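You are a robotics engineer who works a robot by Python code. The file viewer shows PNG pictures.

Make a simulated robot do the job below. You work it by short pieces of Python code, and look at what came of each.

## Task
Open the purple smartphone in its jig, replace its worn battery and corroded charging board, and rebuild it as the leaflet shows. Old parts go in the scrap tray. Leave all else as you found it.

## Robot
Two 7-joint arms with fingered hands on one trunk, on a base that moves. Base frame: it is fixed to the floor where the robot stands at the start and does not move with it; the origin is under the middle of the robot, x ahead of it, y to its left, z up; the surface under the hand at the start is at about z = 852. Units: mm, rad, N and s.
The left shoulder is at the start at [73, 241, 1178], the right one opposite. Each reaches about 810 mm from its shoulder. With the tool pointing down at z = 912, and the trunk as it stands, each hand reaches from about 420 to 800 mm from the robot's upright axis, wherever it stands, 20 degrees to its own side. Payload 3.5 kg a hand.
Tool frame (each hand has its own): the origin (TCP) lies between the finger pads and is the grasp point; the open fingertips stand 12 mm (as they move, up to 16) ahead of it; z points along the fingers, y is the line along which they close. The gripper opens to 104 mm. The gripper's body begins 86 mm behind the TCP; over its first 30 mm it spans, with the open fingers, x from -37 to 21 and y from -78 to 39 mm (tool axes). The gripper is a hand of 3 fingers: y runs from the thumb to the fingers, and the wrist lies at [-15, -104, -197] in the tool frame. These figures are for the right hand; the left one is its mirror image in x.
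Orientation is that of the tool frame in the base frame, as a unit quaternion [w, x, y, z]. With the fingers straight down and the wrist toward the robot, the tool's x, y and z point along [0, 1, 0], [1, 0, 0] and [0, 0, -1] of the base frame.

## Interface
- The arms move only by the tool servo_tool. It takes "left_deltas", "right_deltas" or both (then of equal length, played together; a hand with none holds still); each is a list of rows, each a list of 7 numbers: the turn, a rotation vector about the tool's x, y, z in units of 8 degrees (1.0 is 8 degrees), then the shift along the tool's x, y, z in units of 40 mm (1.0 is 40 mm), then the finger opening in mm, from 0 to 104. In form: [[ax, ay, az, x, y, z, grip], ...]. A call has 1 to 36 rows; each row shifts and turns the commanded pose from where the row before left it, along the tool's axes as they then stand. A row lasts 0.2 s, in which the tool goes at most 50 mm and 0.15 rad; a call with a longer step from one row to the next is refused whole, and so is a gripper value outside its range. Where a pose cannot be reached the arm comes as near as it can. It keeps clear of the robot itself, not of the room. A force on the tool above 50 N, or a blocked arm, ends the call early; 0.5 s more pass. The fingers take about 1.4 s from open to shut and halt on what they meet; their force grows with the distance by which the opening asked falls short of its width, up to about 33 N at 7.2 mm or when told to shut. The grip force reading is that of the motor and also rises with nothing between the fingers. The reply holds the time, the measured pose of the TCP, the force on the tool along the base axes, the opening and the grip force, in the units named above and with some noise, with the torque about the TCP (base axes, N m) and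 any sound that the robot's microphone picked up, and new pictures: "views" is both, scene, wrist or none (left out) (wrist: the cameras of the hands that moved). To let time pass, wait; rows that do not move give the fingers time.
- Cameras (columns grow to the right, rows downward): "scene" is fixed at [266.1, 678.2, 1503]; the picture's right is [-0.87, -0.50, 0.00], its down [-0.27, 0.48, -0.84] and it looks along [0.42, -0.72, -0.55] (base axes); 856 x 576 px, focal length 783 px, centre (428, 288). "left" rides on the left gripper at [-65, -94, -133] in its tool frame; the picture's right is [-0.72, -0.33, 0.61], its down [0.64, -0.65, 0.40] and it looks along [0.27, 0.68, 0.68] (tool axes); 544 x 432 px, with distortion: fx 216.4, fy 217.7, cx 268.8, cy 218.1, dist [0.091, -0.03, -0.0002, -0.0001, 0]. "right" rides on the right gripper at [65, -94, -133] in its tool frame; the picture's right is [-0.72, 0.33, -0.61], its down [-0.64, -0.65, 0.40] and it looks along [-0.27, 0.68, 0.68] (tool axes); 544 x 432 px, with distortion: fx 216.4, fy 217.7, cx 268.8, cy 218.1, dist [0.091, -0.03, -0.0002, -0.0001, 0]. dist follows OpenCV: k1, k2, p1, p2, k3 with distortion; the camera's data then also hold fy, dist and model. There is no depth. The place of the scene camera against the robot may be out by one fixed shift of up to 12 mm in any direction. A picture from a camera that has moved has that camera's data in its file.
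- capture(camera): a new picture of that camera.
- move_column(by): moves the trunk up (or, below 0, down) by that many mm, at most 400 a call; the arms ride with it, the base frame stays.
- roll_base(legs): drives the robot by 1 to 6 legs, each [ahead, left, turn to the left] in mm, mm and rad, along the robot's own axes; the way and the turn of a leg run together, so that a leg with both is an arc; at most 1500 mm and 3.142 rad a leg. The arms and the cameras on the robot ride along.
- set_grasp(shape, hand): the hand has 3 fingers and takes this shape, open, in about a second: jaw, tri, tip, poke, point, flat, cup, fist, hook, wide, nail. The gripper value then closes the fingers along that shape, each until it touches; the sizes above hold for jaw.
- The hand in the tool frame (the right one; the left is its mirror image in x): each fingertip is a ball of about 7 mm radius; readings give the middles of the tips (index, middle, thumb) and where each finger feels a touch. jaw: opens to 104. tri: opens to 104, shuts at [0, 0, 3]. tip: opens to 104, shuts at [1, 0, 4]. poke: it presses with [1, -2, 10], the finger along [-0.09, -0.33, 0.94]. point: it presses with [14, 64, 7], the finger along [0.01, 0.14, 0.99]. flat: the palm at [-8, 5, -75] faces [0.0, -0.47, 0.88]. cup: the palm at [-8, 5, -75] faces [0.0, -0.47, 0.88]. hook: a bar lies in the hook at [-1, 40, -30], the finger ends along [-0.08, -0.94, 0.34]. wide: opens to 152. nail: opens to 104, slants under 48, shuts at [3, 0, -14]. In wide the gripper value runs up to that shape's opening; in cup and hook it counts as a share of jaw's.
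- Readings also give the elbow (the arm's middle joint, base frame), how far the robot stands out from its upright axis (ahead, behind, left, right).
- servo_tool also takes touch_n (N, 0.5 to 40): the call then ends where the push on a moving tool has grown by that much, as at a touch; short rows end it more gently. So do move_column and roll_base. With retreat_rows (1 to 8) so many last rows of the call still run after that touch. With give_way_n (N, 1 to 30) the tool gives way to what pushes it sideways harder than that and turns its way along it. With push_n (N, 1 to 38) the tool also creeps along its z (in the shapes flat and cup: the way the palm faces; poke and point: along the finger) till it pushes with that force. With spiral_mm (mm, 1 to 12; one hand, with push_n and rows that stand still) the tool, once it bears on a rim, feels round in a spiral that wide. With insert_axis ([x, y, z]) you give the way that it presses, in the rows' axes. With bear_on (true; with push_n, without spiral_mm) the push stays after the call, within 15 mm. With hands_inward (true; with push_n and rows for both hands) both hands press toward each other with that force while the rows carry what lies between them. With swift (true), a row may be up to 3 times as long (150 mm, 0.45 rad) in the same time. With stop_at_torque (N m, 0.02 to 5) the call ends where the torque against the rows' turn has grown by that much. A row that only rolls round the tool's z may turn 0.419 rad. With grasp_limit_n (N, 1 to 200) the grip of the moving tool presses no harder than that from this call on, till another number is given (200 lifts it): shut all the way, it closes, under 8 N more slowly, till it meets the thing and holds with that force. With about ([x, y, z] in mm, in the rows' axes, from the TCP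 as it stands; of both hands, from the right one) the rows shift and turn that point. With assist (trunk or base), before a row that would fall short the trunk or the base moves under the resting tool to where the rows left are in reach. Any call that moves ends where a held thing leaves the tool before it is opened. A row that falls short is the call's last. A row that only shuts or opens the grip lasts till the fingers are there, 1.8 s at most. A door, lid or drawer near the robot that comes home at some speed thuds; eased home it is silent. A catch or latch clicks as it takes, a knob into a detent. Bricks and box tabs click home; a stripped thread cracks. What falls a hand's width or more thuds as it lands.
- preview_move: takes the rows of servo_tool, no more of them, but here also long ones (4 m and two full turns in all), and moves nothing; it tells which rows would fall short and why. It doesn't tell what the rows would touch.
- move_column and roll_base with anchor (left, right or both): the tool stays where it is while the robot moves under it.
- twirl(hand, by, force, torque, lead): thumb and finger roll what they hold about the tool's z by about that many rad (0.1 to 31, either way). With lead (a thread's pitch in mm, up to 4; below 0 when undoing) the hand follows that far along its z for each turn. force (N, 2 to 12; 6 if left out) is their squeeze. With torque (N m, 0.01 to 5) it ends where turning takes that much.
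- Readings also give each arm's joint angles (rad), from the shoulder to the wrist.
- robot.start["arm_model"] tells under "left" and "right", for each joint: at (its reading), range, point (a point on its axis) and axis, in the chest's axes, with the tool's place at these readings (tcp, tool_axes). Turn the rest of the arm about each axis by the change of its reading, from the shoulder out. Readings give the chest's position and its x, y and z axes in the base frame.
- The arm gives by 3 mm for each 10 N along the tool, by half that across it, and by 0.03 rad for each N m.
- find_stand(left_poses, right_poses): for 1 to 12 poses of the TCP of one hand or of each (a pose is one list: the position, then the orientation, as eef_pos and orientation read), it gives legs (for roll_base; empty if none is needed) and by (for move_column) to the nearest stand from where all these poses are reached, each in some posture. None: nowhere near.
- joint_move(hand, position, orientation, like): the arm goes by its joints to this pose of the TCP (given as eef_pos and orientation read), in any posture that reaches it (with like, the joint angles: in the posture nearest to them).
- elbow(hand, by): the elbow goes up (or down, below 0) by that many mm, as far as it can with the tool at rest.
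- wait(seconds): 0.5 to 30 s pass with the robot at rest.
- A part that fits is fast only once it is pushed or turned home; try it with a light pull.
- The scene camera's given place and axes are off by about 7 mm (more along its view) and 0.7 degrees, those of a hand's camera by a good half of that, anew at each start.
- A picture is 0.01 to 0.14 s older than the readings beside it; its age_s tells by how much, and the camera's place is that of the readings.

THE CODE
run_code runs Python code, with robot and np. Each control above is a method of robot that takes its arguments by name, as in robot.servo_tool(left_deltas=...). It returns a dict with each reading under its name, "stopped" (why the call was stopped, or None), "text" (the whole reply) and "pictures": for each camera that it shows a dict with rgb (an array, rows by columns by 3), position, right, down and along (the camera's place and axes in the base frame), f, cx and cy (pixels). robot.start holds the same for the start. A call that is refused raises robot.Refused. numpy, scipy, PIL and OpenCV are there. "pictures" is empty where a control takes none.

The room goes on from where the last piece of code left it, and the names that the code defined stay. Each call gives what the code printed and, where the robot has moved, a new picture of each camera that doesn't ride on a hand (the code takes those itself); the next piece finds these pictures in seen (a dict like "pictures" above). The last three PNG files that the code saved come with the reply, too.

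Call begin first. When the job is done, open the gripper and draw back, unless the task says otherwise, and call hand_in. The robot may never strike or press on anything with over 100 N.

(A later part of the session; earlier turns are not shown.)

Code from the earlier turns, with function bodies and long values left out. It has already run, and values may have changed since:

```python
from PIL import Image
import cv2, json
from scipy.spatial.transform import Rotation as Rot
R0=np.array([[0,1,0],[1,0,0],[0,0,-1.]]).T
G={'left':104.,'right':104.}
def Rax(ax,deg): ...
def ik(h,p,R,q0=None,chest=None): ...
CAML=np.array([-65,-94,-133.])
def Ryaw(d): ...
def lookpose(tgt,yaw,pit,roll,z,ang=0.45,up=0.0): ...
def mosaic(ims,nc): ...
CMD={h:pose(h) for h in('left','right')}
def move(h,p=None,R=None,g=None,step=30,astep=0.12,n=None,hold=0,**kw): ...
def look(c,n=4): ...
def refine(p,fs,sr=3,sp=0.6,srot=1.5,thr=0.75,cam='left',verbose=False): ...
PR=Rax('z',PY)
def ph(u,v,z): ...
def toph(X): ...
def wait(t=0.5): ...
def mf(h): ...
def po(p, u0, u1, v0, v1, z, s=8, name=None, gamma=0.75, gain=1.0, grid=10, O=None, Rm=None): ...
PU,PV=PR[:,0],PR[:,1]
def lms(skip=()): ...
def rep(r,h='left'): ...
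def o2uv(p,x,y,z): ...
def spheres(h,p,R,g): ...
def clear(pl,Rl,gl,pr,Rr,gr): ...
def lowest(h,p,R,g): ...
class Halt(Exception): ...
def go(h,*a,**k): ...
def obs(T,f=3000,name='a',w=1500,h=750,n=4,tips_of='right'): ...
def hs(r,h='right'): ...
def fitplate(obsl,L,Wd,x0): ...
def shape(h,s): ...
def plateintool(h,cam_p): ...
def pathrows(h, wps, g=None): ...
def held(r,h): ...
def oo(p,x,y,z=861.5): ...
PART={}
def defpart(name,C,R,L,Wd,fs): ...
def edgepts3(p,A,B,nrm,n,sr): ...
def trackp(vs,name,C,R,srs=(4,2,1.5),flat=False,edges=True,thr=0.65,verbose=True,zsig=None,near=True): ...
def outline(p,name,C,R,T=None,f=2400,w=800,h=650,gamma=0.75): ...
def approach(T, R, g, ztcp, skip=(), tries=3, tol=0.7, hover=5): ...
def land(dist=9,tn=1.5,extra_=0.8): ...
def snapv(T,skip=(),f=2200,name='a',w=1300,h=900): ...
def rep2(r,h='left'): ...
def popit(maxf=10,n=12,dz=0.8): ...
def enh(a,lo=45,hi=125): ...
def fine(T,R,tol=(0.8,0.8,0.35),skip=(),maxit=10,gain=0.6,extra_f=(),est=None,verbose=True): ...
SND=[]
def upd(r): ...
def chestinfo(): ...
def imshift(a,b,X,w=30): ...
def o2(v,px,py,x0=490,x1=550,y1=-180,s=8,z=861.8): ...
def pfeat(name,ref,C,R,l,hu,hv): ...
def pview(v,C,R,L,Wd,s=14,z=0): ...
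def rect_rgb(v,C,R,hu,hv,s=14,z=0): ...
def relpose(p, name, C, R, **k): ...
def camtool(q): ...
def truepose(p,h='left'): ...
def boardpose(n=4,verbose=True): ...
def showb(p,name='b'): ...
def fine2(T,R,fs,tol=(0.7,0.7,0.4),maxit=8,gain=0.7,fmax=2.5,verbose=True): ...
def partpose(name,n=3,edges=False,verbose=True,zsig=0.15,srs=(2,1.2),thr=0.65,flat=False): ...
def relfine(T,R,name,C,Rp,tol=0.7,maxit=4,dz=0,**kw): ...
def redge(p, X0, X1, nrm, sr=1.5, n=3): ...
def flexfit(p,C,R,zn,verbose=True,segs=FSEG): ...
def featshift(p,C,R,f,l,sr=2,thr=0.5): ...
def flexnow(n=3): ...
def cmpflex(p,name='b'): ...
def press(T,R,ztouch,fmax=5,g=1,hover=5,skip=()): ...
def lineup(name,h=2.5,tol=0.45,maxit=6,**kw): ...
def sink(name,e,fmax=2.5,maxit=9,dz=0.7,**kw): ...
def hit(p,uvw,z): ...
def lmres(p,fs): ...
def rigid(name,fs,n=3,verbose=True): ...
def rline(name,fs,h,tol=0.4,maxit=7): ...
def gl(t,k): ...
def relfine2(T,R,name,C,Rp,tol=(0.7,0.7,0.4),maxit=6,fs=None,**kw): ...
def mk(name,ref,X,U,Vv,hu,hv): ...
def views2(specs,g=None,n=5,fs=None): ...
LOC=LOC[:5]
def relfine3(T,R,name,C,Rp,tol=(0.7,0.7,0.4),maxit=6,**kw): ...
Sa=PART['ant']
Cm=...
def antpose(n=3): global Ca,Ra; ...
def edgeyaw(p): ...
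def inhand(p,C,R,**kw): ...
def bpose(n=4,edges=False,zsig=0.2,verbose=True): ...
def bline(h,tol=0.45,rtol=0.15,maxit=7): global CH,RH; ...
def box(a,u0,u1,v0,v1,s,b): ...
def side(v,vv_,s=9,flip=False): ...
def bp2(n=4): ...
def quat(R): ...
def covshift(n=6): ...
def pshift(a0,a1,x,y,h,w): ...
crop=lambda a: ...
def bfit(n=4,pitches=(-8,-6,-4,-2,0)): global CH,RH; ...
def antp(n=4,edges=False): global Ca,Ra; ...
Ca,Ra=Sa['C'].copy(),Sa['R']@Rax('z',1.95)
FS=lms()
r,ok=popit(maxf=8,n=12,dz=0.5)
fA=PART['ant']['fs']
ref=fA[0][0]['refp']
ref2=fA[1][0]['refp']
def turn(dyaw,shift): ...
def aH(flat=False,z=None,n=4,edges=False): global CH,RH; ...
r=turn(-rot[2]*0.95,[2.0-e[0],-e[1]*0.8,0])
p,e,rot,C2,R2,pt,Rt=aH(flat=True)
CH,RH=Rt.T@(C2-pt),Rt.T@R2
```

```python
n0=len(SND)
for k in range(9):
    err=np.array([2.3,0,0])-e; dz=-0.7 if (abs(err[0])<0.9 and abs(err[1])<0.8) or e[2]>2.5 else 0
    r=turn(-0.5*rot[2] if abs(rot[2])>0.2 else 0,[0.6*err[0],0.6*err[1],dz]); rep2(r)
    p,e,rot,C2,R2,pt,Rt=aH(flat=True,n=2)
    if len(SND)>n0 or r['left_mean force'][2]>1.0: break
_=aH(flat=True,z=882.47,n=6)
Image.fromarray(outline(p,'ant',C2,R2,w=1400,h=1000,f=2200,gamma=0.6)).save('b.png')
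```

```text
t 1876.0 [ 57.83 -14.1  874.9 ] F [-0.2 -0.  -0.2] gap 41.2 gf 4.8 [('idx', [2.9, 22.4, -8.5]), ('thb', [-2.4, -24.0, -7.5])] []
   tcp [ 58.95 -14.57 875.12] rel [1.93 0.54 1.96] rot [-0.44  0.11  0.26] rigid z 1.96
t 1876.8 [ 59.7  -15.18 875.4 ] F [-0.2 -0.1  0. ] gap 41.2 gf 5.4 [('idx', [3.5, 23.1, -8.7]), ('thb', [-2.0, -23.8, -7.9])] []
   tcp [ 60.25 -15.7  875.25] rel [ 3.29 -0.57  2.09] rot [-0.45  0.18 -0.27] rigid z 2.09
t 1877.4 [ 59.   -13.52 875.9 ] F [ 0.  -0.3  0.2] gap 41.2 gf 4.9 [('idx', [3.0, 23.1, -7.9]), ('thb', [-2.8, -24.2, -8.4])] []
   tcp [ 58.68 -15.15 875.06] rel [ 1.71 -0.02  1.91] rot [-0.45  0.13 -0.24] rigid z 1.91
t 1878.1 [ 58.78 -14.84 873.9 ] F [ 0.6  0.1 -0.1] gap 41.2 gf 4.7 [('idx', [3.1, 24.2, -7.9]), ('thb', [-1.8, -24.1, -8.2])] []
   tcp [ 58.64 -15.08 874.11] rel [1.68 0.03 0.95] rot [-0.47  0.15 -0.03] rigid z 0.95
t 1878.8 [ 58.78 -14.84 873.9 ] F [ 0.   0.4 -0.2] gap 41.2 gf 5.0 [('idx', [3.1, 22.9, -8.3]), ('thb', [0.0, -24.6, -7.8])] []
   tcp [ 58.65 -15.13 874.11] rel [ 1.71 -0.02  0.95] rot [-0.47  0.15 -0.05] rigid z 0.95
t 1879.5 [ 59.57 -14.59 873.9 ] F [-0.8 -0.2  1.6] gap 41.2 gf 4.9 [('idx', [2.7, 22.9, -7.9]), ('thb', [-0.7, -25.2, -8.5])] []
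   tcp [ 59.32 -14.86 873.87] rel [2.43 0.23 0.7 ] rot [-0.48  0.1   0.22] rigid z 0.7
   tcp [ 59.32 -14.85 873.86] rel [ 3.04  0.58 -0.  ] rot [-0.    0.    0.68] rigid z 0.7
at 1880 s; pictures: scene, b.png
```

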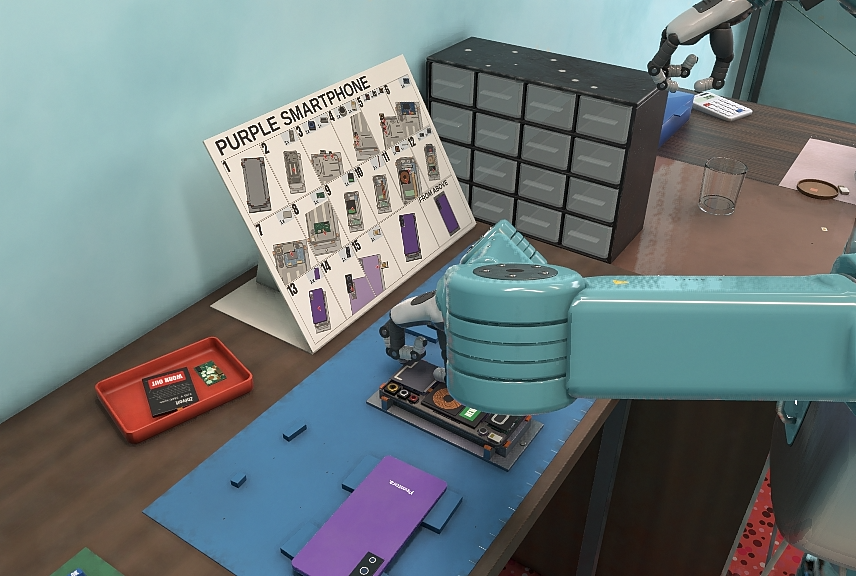

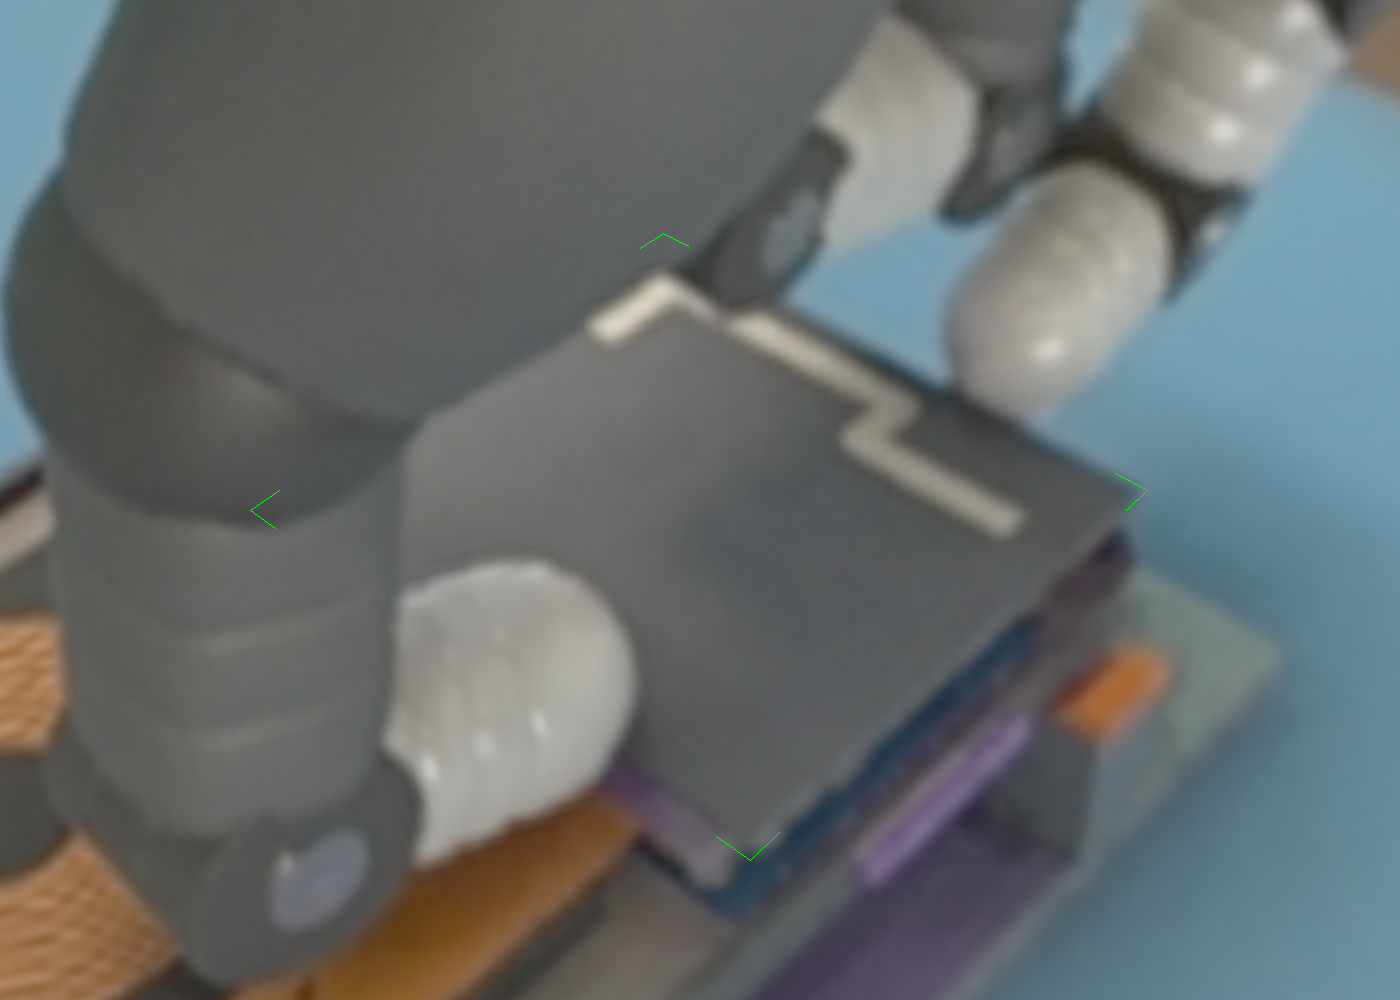

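```python
r=turn(-0.35,[-1.2,-0.2,1.3]); rep2(r); p,e,rot,C2,R2,pt,Rt=aH(flat=True,n=3)
for k in range(14):
    if len(SND)>n0: break
    err=np.array([-0.3,-0.15,0])-e; yerr=rot[2]+0.2
    good_=abs(err[0])<0.8 and abs(err[1])<0.7 and abs(yerr)<0.3
    dz=-0.7 if good_ else np.clip(1.8-e[2],-0.5,0.5)
    r=turn(-0.6*yerr if abs(yerr)>0.15 else 0,[0.55*err[0],0.55*err[1],dz]); rep2(r)
    p,e,rot,C2,R2,pt,Rt=aH(flat=True,n=2)
    if r['left_mean force'][2]>3.0: break
_=aH(flat=True,z=882.47,n=6)
Image.fromarray(outline(p,'ant',Sa['C'],Sa['R'],w=1400,h=1000,f=2200,gamma=0.6)).save('b.png')
```

```text
t 1880.4 [ 60.07 -14.65 875.8 ] F [-0.2 -0.2 -0. ] gap 41.2 gf 5.2 [('idx', [3.4, 22.8, -7.8]), ('thb', [-1.8, -23.4, -8.1])] []
   tcp [ 59.25 -15.72 875.34] rel [ 2.35 -0.61  2.19] rot [-0.33  0.17 -0.02] rigid z 2.19
t 1881.3 [ 59.23 -15.61 874.5 ] F [-0.3  0.2 -0.2] gap 41.2 gf 5.3 [('idx', [3.0, 22.3, -8.5]), ('thb', [-1.9, -24.1, -8.1])] []
   tcp [ 58.69 -14.96 874.27] rel [1.79 0.17 1.11] rot [-0.44  0.16 -0.09] rigid z 1.11
t 1882.0 [ 57.16 -14.54 874.3 ] F [-0.1  0.1  0.3] gap 41.2 gf 5.1 [('idx', [2.8, 23.5, -7.6]), ('thb', [-2.4, -24.0, -8.2])] []
   tcp [ 56.86 -14.93 874.19] rel [-0.01  0.21  1.03] rot [-0.48  0.14 -0.16] rigid z 1.03
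t 1882.7 [ 57.15 -14.44 873.8 ] F [-0.3  0.3  1.1] gap 41.2 gf 5.5 [('idx', [3.2, 23.0, -8.5]), ('thb', [-2.4, -23.6, -7.5])] []
   tcp [ 56.9  -14.94 873.84] rel [0.05 0.25 0.68] rot [-0.44  0.17 -0.01] rigid z 0.68
t 1883.4 [ 56.86 -14.66 874.7 ] F [0.8 0.6 2. ] gap 41.4 gf 4.8 [('idx', [2.7, 23.0, -7.9]), ('thb', [-1.8, -23.4, -7.7])] []
   tcp [ 56.29 -15.37 873.66] rel [-0.31 -0.04  0.5 ] rot [-0.46  0.11  0.11] rigid z 0.5
t 1884.1 [ 56.58 -14.88 874.8 ] F [ 0. -0.  1.] gap 41.4 gf 5.5 [('idx', [2.9, 22.8, -7.8]), ('thb', [-2.2, -24.6, -8.3])] []
   tcp [ 56.18 -15.5  873.68] rel [-0.35 -0.12  0.5 ] rot [-0.74  0.45 -0.64] rigid z 0.5
t 1885.0 [ 54.1  -15.24 874.6 ] F [-0.3  0.1  0.1] gap 41.4 gf 4.5 [('idx', [2.3, 22.9, -7.5]), ('thb', [-2.5, -23.8, -7.6])] []
   tcp [ 55.19 -15.87 873.82] rel [-1.35 -0.55  0.65] rot [-0.69  0.49 -0.32] rigid z 0.65
t 1885.6 [ 55.36 -14.66 873.7 ] F [ 0.  -0.1  0.4] gap 41.4 gf 5.3 [('idx', [2.7, 22.7, -7.6]), ('thb', [-2.3, -23.5, -8.1])] []
   tcp [ 56.05 -15.55 873.92] rel [-0.51 -0.23  0.75] rot [-0.78  0.54 -0.12] rigid z 0.75
t 1886.3 [ 55.36 -14.66 873.7 ] F [-0.3  0.2 -0.3] gap 41.4 gf 5.2 [('idx', [2.5, 23.2, -7.7]), ('thb', [-1.5, -24.1, -8.2])] []
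   tcp [ 56.06 -15.48 873.95] rel [-0.5  -0.16  0.78] rot [-0.78  0.53 -0.1 ] rigid z 0.78
t 1887.0 [ 55.46 -14.65 873.5 ] F [-0.5  0.3  2. ] gap 41.4 gf 5.2 [('idx', [2.9, 22.9, -7.9]), ('thb', [-1.8, -23.7, -7.7])] []
   tcp [ 56.17 -15.51 873.74] rel [-0.3  -0.09  0.56] rot [-0.78  0.47 -0.28] rigid z 0.56
t 1887.7 [ 55.57 -14.74 873.2 ] F [-0.7  0.5  3.8] gap 41.5 gf 4.8 [('idx', [2.4, 23.0, -7.7]), ('thb', [-1.9, -24.3, -8.0])] []
   tcp [ 56.32 -15.39 873.18] rel [-0.05  0.2   0.  ] rot [-0.76  0.3  -0.35] rigid z 0.0
   tcp [ 56.32 -15.39 873.18] rel [-0.03  0.2  -0.  ] rot [-0.   0.  -0.2] rigid z -0.0
at 1888 s; pictures: scene, b.png
```

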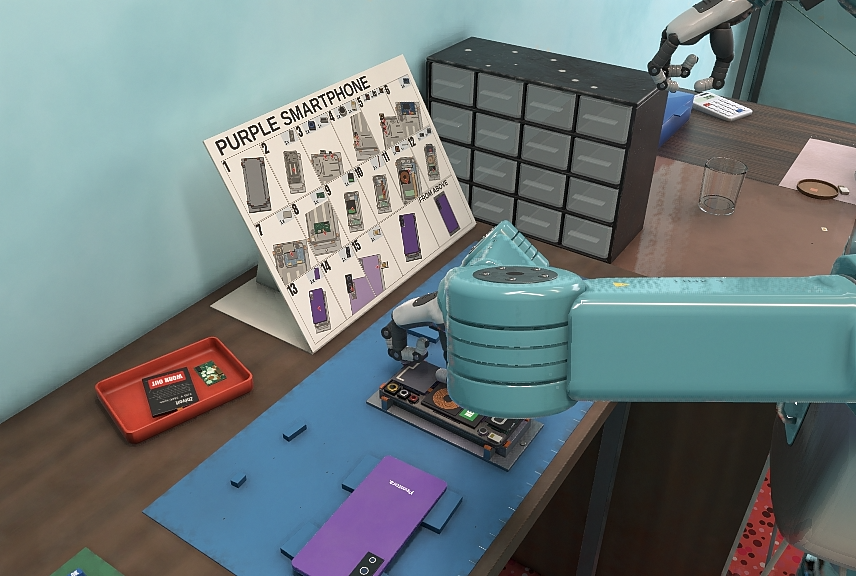

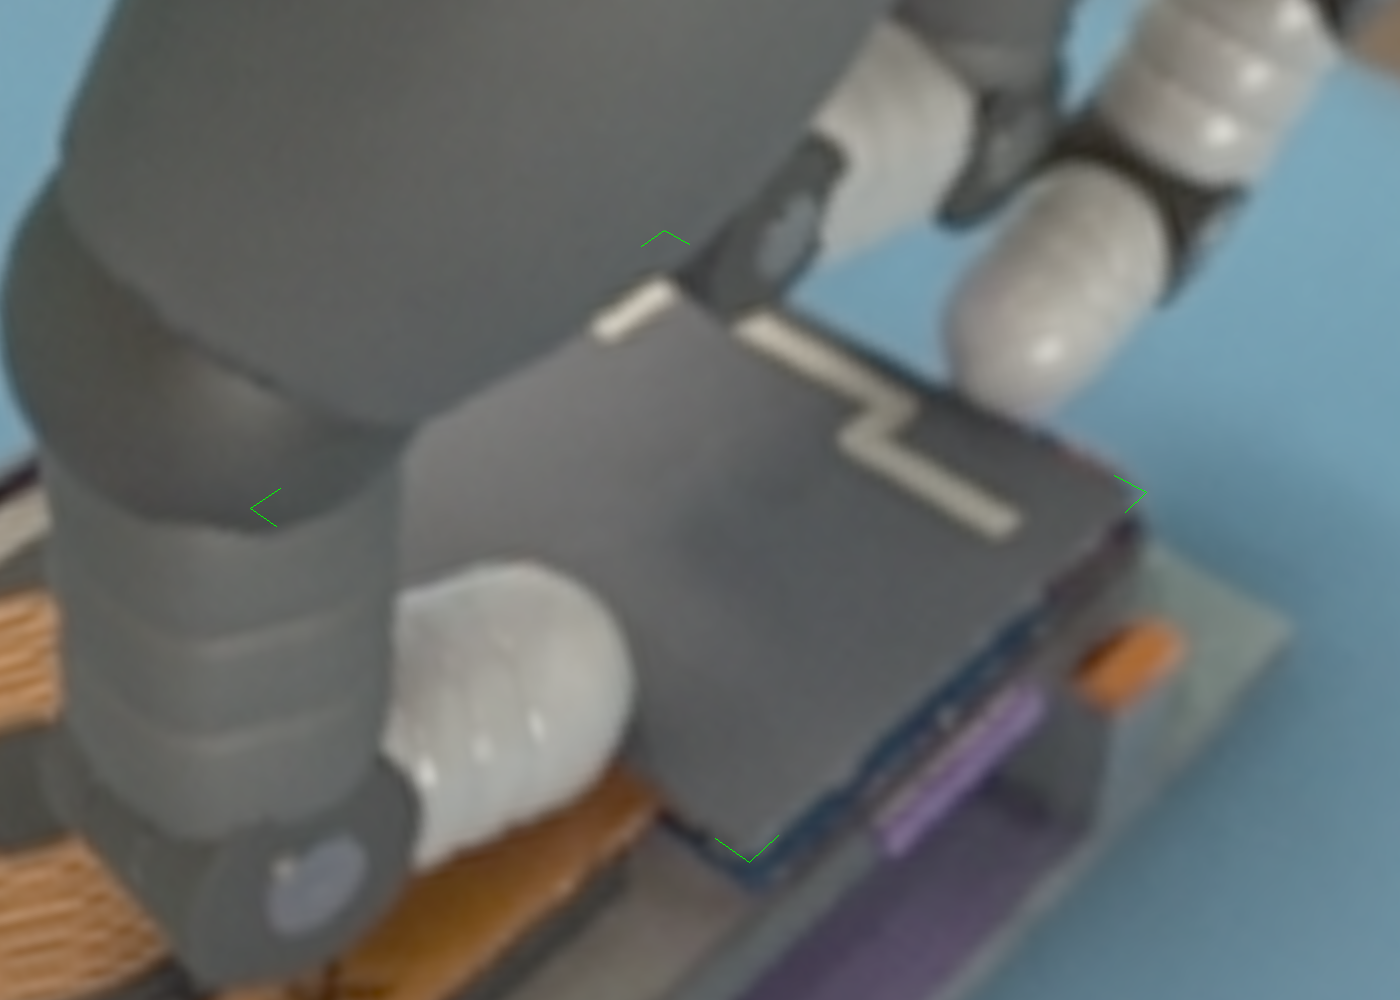

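```python
for k in range(3):
    r=move('left',CMD['left'][0]+[0,0,-0.5],hold=2,blend=0); rep2(r); p,e,rot,C2,R2,pt,Rt=aH(flat=True,z=882.47,n=3)
    if len(SND)>n0 or r['left_mean force'][2]>6: break
```

```text
t 1888.4 [ 55.57 -14.74 873.2 ] F [-0.6  0.5  4.2] gap 41.5 gf 5.4 [('idx', [2.1, 22.6, -8.1]), ('thb', [-1.7, -23.6, -7.9])] []
   tcp [ 56.31 -15.41 873.19] rel [-0.    0.21 -0.  ] rot [-0.    0.   -0.18] rigid z 0.01
t 1889.1 [ 56.91 -15.36 874.2 ] F [-1.2  0.2  5.1] gap 41.4 gf 5.3 [('idx', [2.5, 22.7, -8.2]), ('thb', [-3.5, -23.6, -8.6])] []
   tcp [ 56.89 -15.42 873.08] rel [ 0.52  0.06 -0.  ] rot [-0.    0.    0.76] rigid z -0.1
t 1889.8 [ 56.92 -15.46 874.2 ] F [-0.9  0.9  6. ] gap 41.4 gf 4.9 [('idx', [2.0, 22.5, -8.1]), ('thb', [-2.5, -23.6, -8.6])] []
   tcp [ 56.92 -15.44 873.02] rel [ 0.52  0.04 -0.  ] rot [-0.    0.    0.73] rigid z -0.16
at 1890 s; pictures: scene
```

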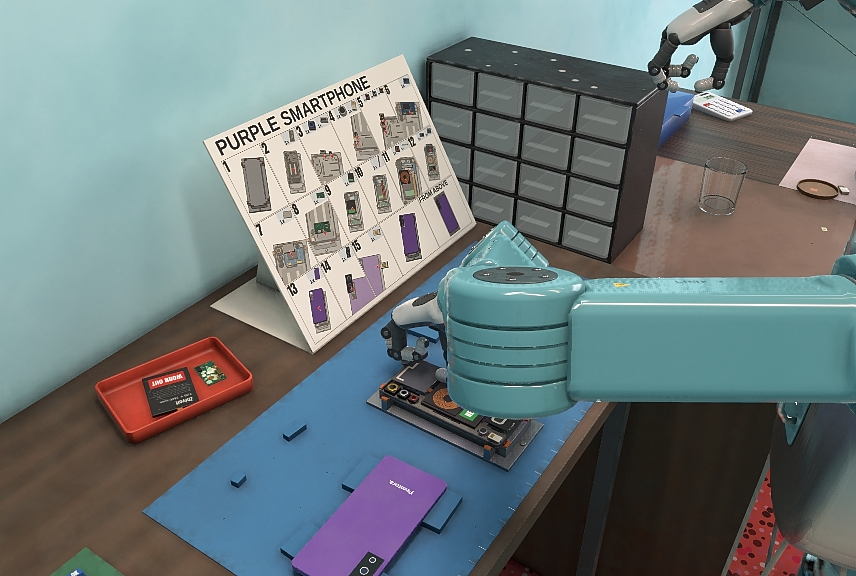

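```python
import inspect
r=wait(0.5); rep2(r)
p,e,rot,C2,R2,pt,Rt=aH(flat=True,z=882.47)
from PIL import Image
Image.fromarray(cv2.resize(p['rgb'].astype(np.uint8),None,fx=2.5,fy=2.5,interpolation=cv2.INTER_CUBIC)).save('a.png')
print(CH,Rot.from_matrix(RH).as_euler('xyz',degrees=True), G)
```

```text
t 1890.3 [ 56.92 -15.46 874.2 ] F [-1.1  0.8  5.9] gap 41.4 gf 4.9 [('idx', [2.3, 22.0, -7.7]), ('thb', [-2.6, -24.2, -8.6])] []
   tcp [ 56.93 -15.43 873.03] rel [ 0.52  0.06 -0.  ] rot [-0.   0.   0.7] rigid z -0.16
[ 5.58 -1.65 -8.75] [173.52   0.5   88.28] {'left': 28.0, 'right': 20.0}
at 1890 s; pictures: scene, a.png
```

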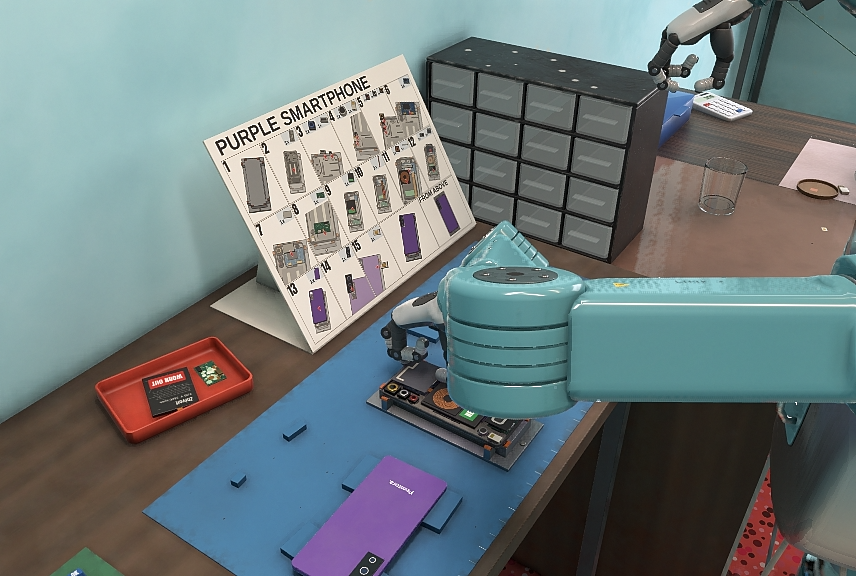

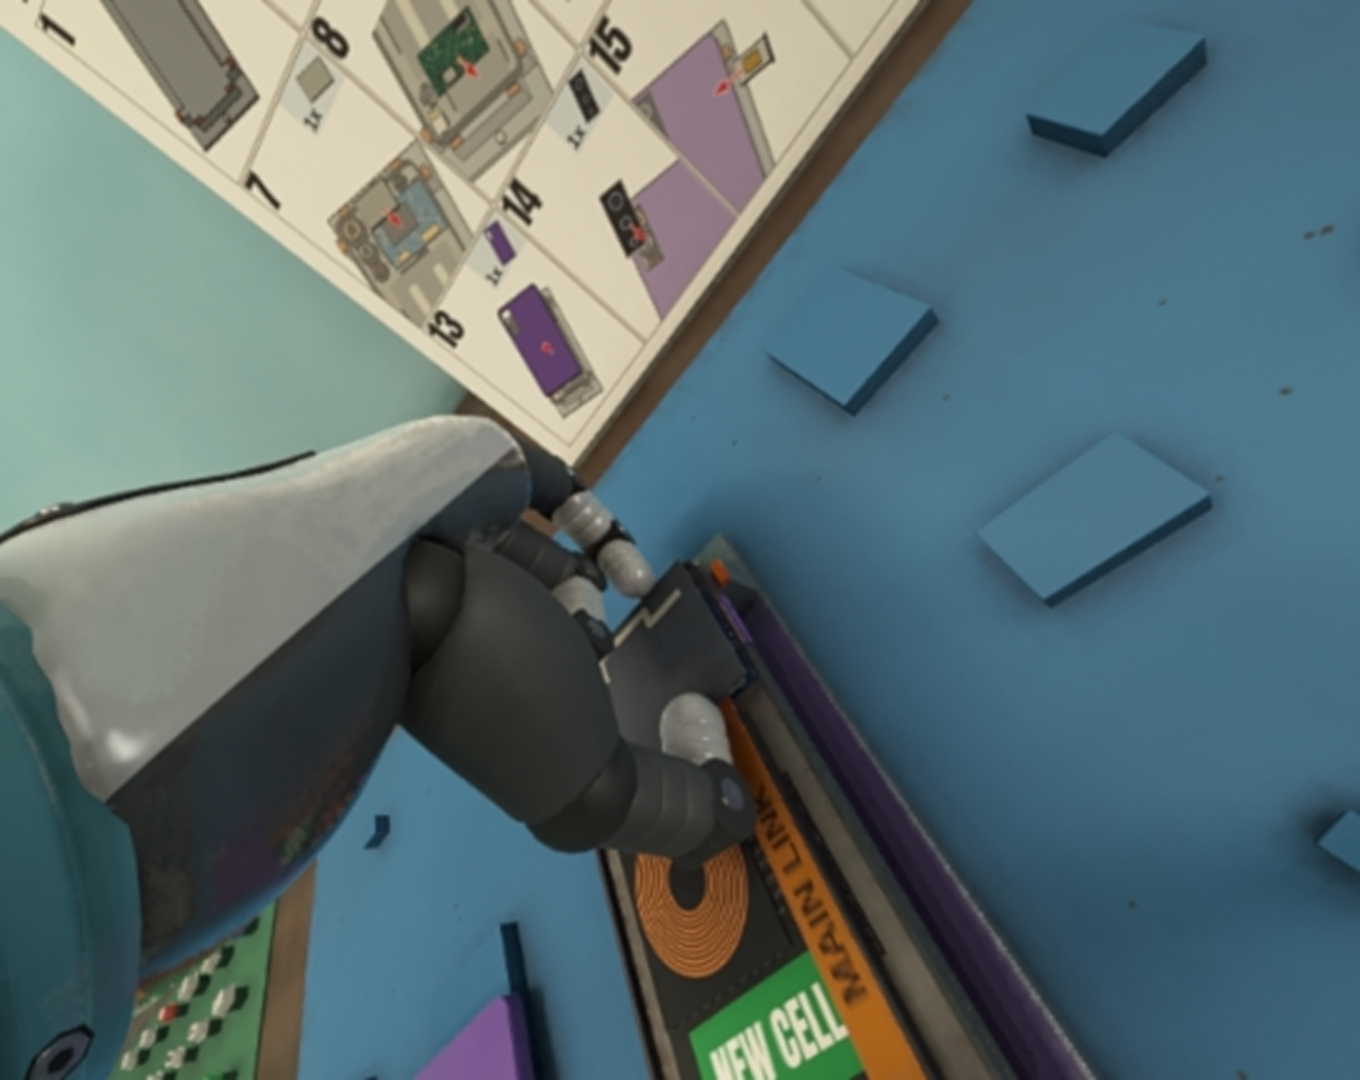

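```python
r=turn(0,[0,0,0.9]); rep2(r)
p,e,rot,C2,R2,pt,Rt=aH(flat=True,z=882.47)
r=turn(-0.5,[-0.3,0,0]); rep2(r)
p,e,rot,C2,R2,pt,Rt=aH(flat=True,z=882.47)
p,e,rot,C2,R2,pt,Rt=aH(flat=False,edges=True)
print(Rot.from_matrix(Sa['R'].T@PR).as_euler('xyz',degrees=True))
```

```text
t 1891.0 [ 56.92 -15.46 874.2 ] F [-0.8  0.5  6.3] gap 41.4 gf 5.0 [('idx', [2.0, 23.4, -8.4]), ('thb', [-2.0, -23.7, -7.8])] []
   tcp [ 56.92 -15.44 873.05] rel [ 0.54  0.05 -0.  ] rot [-0.   0.   0.7] rigid z -0.14
t 1891.7 [ 56.51 -15.39 874.4 ] F [-0.4 -0.1  4.8] gap 41.5 gf 5.0 [('idx', [1.8, 23.6, -7.9]), ('thb', [-2.6, -23.4, -9.0])] []
   tcp [ 56.54 -15.44 873.46] rel [ 0.68  0.19 -0.  ] rot [-0.    0.    0.45] rigid z 0.28
   tcp [ 56.54 -15.44 873.46] rel [ 0.13 -0.16  0.25] rot [-1.22 -0.13  0.13] rigid z 0.28
[0. 0. 0.]
at 1892 s; pictures: scene
```

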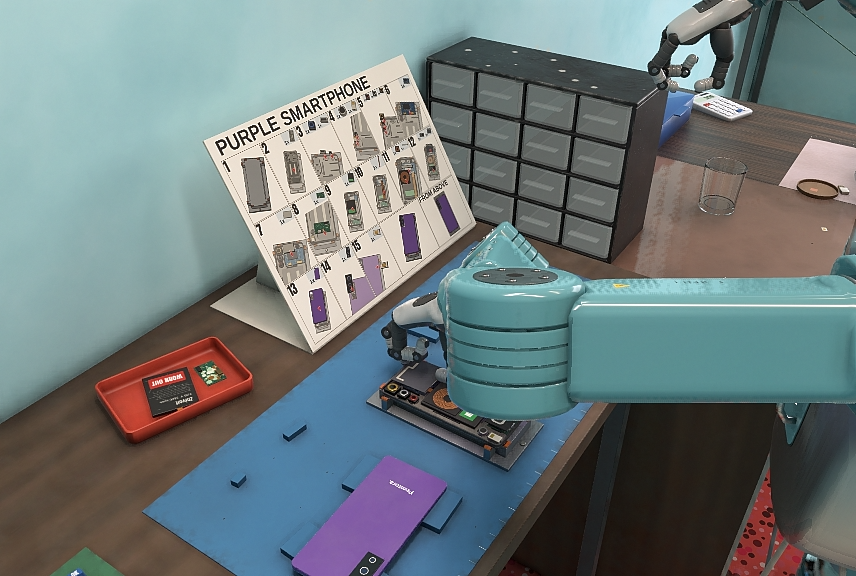

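```python
r=turn(-0.15,[0,0,0.5]); rep2(r)
p,e,rot,C2,R2,pt,Rt=aH(flat=True,z=882.47)
for g in (36,41,46):
    r=move('left',g=g,hold=2,blend=0); rep2(r)
r=move('left',CMD['left'][0]+[0,0,6],step=1.5,hold=2,blend=0); rep2(r)
r=go('left',CMD['left'][0]+[0,0,25],step=8,hold=1)
vs=views2([(Cm,0,10,0,935),(Cm,25,15,0,930)],g=20,fs=FS)
Ca,Ra=trackp(vs,'ant',Sa['C'],Sa['R'],srs=(3,1.5,1.2),flat=True,edges=False)
for v in vs: trackp([v],'ant',Sa['C'],Sa['R'],srs=(3,1.5,1.2),flat=True,edges=False)
Image.fromarray(mosaic([po(v,15,95,-45,45,882.47,s=9) for v in vs],2)).save('a.png')
```

```text
t 1892.4 [ 56.52 -15.49 874.5 ] F [-0.6  0.6  4.5] gap 41.5 gf 5.1 [('idx', [1.9, 24.7, -8.1]), ('thb', [-2.4, -22.2, -9.1])] []
   tcp [ 56.52 -15.5  873.46] rel [ 0.82  0.21 -0.  ] rot [-0.    0.   -0.16] rigid z 0.31
t 1893.6 [ 56.4  -15.19 874.4 ] F [-0.2 -0.5  1. ] gap 41.4 gf 4.3 [('idx', [3.2, 23.8, -6.3]), ('thb', [-0.2, -23.0, -9.0])] []
t 1894.6 [ 56.4  -15.29 874.5 ] F [-0.   0.1  1.2] gap 41.5 gf 0.1 [('idx', [-1.7, 23.6, -7.7]), ('thb', [-1.2, -23.0, -9.1])] []
t 1895.7 [ 56.5  -15.19 874.1 ] F [-0.3  0.1  0.4] gap 44.8 gf 0.1 [('thb', [-3.6, -26.0, -7.7])] []
t 1897.1 [ 57.54 -15.82 879.1 ] F [ 0.4  0.1 -0.1] gap 45.1 gf 0.1 [] []
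ant C [634.45  50.39 882.47] rel seat [-0.47  0.18 -0.  ] rot [ 0.    0.   -1.84] nf 4 [0.97 0.96 0.97 0.97] ne 0 med 0.21
ant C [634.36  50.44 882.47] rel seat [-0.56  0.22  0.  ] rot [-0.  -0.  -1.9] nf 2 [0.97 0.97] ne 0 med 0.05
ant C [634.52  50.38 882.47] rel seat [-0.4   0.17  0.  ] rot [ 0.   -0.   -1.83] nf 2 [0.97 0.97] ne 0 med 0.09
at 1903 s; pictures: scene, a.png
```

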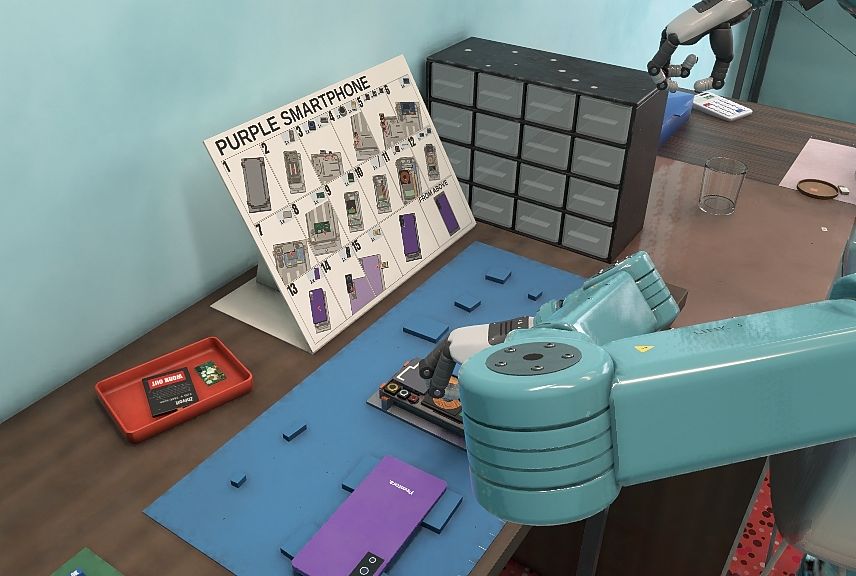

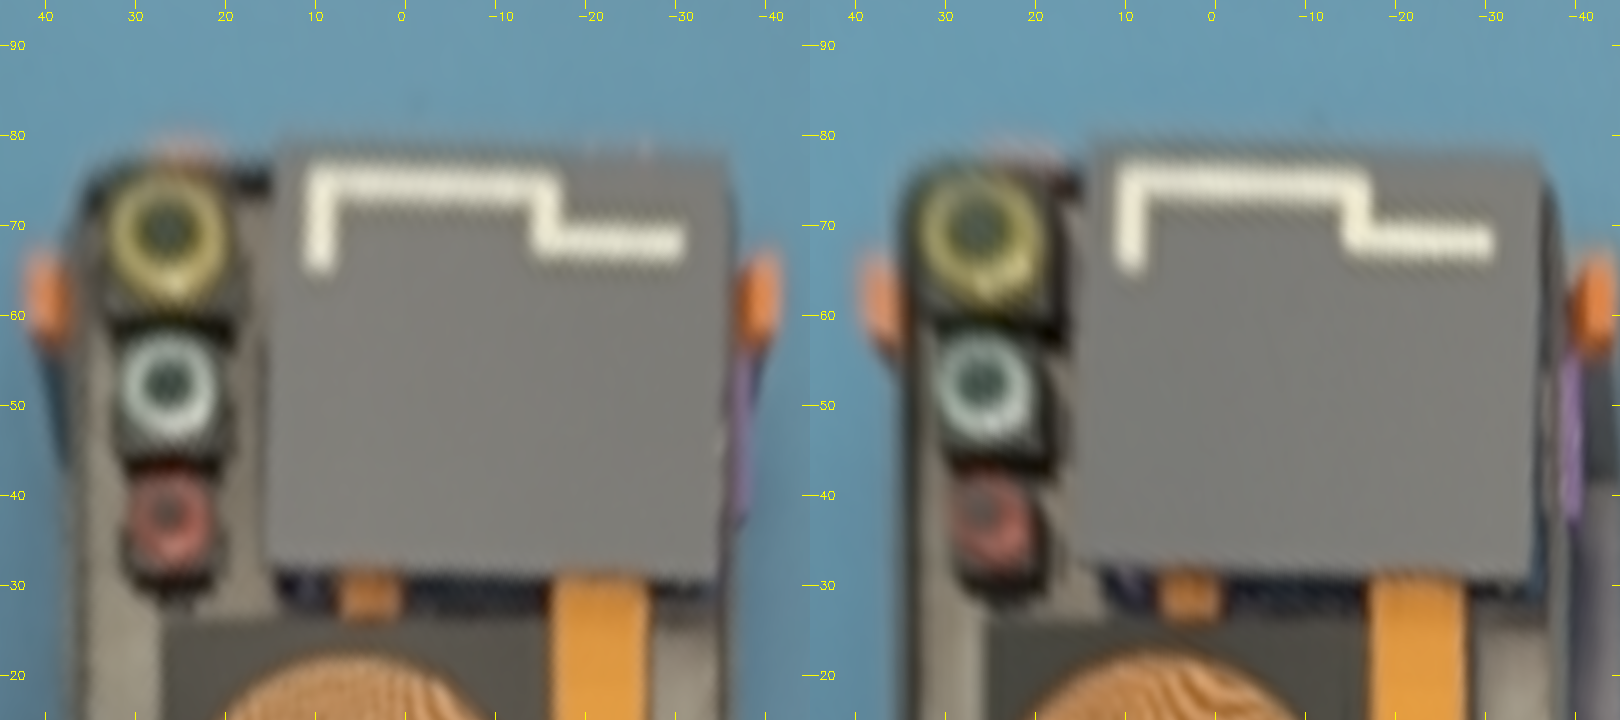

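```python
refs=[]
for f,l,U,Vv in PART['ant']['fs']:
    print(toph(f['X']),f['hu'],f['hv'],l, id(f['refp']))
    if not any(f['refp'] is q for q in refs): refs.append(f['refp'])
print(len(refs),[np.round(q['position'],0) for q in refs],[np.round(q['position'],0) for q in vs])
def ol(im,s=9,u1=95,v1=45):
    im=im.copy(); L,W=Sa['L'],Sa['W']; c=toph(Sa['C'])
    pts=np.array([[c[0]+a*L/2,c[1]+b*W/2] for a,b in[(1,1),(1,-1),(-1,-1),(-1,1)]])
    cv2.polylines(im,[np.int32(np.c_[(v1-pts[:,1])*s,(u1-pts[:,0])*s])],True,(0,255,0),1); return im
Image.fromarray(mosaic([ol(po(v,15,95,-45,45,882.47,s=9)) for v in [refs[0],vs[0]]],2)).save('a.png')
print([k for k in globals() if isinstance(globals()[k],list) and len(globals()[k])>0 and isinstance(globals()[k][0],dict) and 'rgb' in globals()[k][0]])
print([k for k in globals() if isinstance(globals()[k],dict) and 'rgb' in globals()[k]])
```

```text
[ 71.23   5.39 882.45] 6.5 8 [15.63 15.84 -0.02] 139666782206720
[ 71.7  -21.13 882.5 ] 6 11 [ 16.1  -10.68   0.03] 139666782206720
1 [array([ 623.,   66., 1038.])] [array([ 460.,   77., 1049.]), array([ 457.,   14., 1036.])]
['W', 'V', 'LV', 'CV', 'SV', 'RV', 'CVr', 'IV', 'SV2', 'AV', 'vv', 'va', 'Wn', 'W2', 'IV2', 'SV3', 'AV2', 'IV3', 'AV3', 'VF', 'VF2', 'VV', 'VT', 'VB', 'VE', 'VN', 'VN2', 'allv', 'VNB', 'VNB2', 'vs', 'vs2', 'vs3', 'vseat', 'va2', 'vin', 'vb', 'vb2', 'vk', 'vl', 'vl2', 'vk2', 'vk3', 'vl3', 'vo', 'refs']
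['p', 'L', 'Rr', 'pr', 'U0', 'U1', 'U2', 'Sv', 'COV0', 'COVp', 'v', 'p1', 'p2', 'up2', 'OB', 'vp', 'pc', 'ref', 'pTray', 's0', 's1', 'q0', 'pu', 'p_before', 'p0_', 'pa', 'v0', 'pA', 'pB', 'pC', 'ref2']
at 1903 s; pictures: a.png
```

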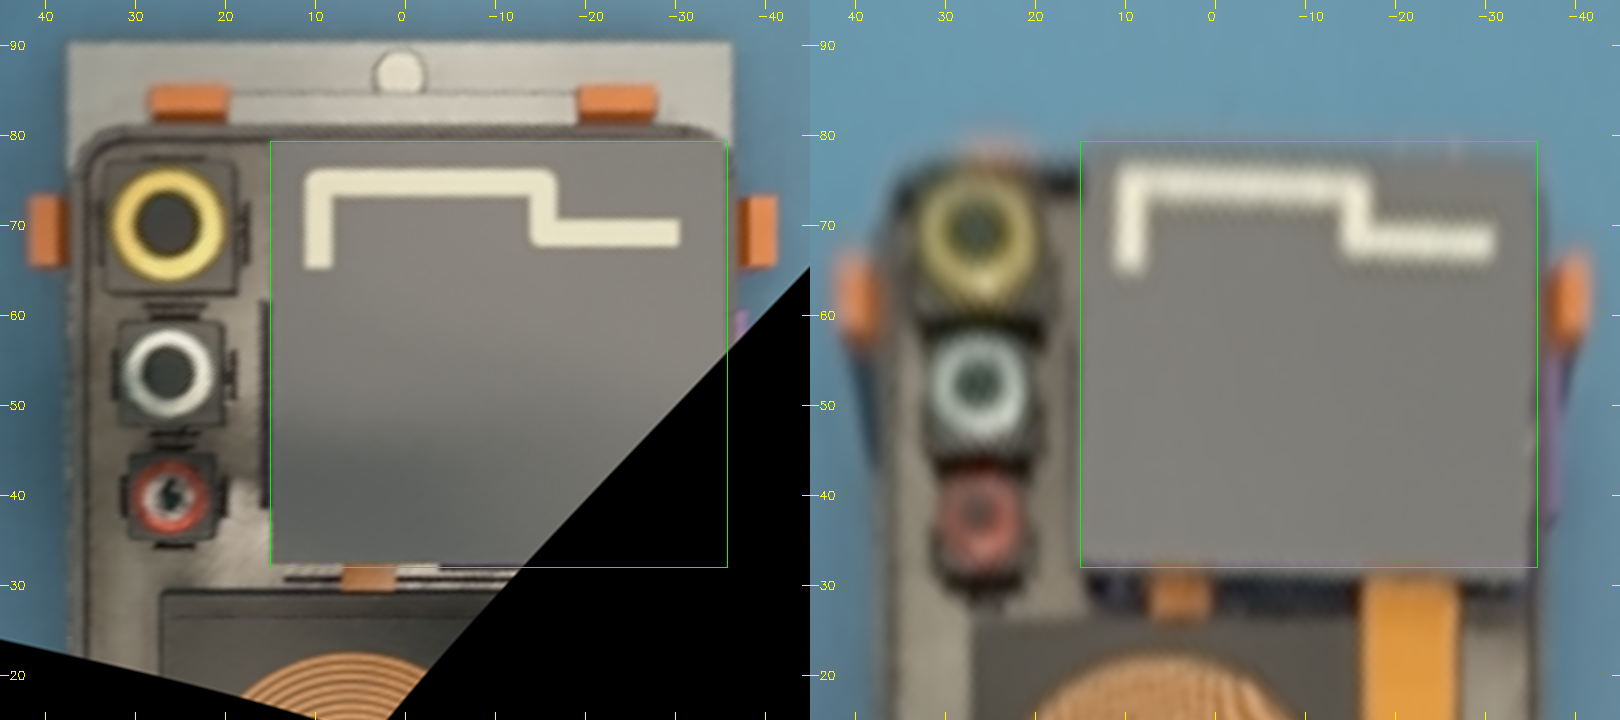

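```python
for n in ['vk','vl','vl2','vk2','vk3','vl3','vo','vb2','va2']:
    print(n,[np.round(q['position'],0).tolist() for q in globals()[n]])
q=refs[0]; print(q.keys()); print(q['along'],q['right'])
Ct=ph(55,-10,882.5)
for spec in [(Ct,0,35,0,935),(Ct,0,45,0,935),(Ct,0,55,0,935),(Ct,25,45,0,935),(Ct,80,25,0,922),(Ct,60,40,0,930),(Ct,-20,45,0,935)]:
    p_,R_=lookpose(*spec,0.45); print(spec[1:],np.round(p_),np.round(p_+R_@CAML),ik('left',p_,R_)[1])
```

```text
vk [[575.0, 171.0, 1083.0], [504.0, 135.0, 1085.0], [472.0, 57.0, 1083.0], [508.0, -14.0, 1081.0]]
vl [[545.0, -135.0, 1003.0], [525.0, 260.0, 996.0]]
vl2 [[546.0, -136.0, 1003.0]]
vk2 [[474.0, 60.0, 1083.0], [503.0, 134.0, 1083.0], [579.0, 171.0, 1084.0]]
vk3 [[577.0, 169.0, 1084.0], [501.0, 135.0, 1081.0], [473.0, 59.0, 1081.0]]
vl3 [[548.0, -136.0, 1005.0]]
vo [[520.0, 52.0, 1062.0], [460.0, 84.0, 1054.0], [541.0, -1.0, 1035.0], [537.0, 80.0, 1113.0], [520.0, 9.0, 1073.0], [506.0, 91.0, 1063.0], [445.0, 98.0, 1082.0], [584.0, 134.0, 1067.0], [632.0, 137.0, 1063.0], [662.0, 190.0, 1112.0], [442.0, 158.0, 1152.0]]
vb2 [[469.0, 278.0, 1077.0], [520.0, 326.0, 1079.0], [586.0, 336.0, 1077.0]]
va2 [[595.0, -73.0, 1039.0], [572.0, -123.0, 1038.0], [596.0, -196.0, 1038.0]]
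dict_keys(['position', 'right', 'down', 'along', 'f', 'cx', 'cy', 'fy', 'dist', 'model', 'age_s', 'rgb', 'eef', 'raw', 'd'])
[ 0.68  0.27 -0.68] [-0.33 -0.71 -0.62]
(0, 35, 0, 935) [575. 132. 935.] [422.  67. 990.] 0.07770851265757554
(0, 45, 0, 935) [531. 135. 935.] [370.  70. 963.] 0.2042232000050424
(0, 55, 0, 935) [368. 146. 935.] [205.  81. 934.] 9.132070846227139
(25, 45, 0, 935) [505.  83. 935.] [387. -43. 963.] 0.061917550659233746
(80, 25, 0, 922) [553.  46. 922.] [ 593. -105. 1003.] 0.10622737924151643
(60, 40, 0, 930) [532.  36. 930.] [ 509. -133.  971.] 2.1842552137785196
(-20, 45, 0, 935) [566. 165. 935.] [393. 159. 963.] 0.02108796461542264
at 1903 s; pictures: none, as the robot has not moved
```

```python
pe,Re=refs[0]['eef']; print(pe,Rot.from_matrix(Re@R0.T).as_euler('xyz',degrees=True), ik('left',pe,Re)[1])
for q in globals()['vo']: print(np.round(q['position']),np.round(q['eef'][0]),Rot.from_matrix(q['eef'][1]@R0.T).as_euler('xyz',degrees=True).round(0))
```

```text
[714.4 132.6 905.1] [0.24 0.24 0.  ] 0.017007794543423212
[ 520.   52. 1062.] [612. 120. 928.] [ 0.  0. -0.]
[ 460.   84. 1054.] [592. 151. 960.] [ -0. -20.   0.]
[ 541.   -1. 1035.] [635. 109. 933.] [20. -0.  0.]
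[ 537.   80. 1113.] [589. 110. 949.] [-15.  15.  -0.]
[ 520.    9. 1073.] [577. 108. 940.] [-0.  0. 25.]
[ 506.   91. 1063.] [620. 105. 931.] [  0.   0. -30.]
[ 445.   98. 1082.] [593. 125. 998.] [ 15. -15. -30.]
[ 584.  134. 1067.] [688.  87. 933.] [ -0.   0. -60.]
[ 632.  137. 1063.] [697.  47. 929.] [ -0.   0. -90.]
[ 662.  190. 1112.] [690.  81. 980.] [   0.    0. -110.]
[ 442.  158. 1152.] [ 555.  141. 1019.] [  0.  -0. -45.]
at 1903 s; pictures: none, as the robot has not moved
```

```python
def topviews(g=20):
    out=[]
    for p_,R_ in [((690,110,925),Ryaw(0)),((705,20,930),Ryaw(-55))]:
        assert ik('left',np.array(p_,float),R_)[1]<2
        go('left',np.array(p_)+[0,0,10],R_,g=g,step=25); go('left',p_,R_,step=10,hold=2)
        out.append(refine(look('left',5),lms(('ant',))+LOC[:5],sr=3))
    return out
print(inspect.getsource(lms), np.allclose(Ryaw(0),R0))
vt=topviews()
print([('d' in v, np.round(v['position'])) for v in vt])
for v in vt: trackp([v],'ant',Sa['C'],Sa['R'],srs=(3,1.5,1.2),flat=True,edges=True)
Ca,Ra=trackp(vt+vs,'ant',Sa['C'],Sa['R'],srs=(3,1.5,1.2),flat=False,edges=True)
Image.fromarray(mosaic([ol(po(v,15,95,-45,45,882.47,s=9)) for v in vt],2)).save('a.png')
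```

```text
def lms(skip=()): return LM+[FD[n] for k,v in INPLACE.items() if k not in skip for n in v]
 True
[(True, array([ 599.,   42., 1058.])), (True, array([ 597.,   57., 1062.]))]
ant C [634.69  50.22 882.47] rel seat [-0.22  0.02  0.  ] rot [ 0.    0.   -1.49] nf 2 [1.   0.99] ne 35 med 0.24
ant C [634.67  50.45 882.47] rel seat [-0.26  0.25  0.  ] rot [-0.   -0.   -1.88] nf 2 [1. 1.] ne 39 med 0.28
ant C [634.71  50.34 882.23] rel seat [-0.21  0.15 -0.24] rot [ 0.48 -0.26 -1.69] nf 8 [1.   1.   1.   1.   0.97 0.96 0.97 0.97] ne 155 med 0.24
at 1909 s; pictures: scene, a.png
```

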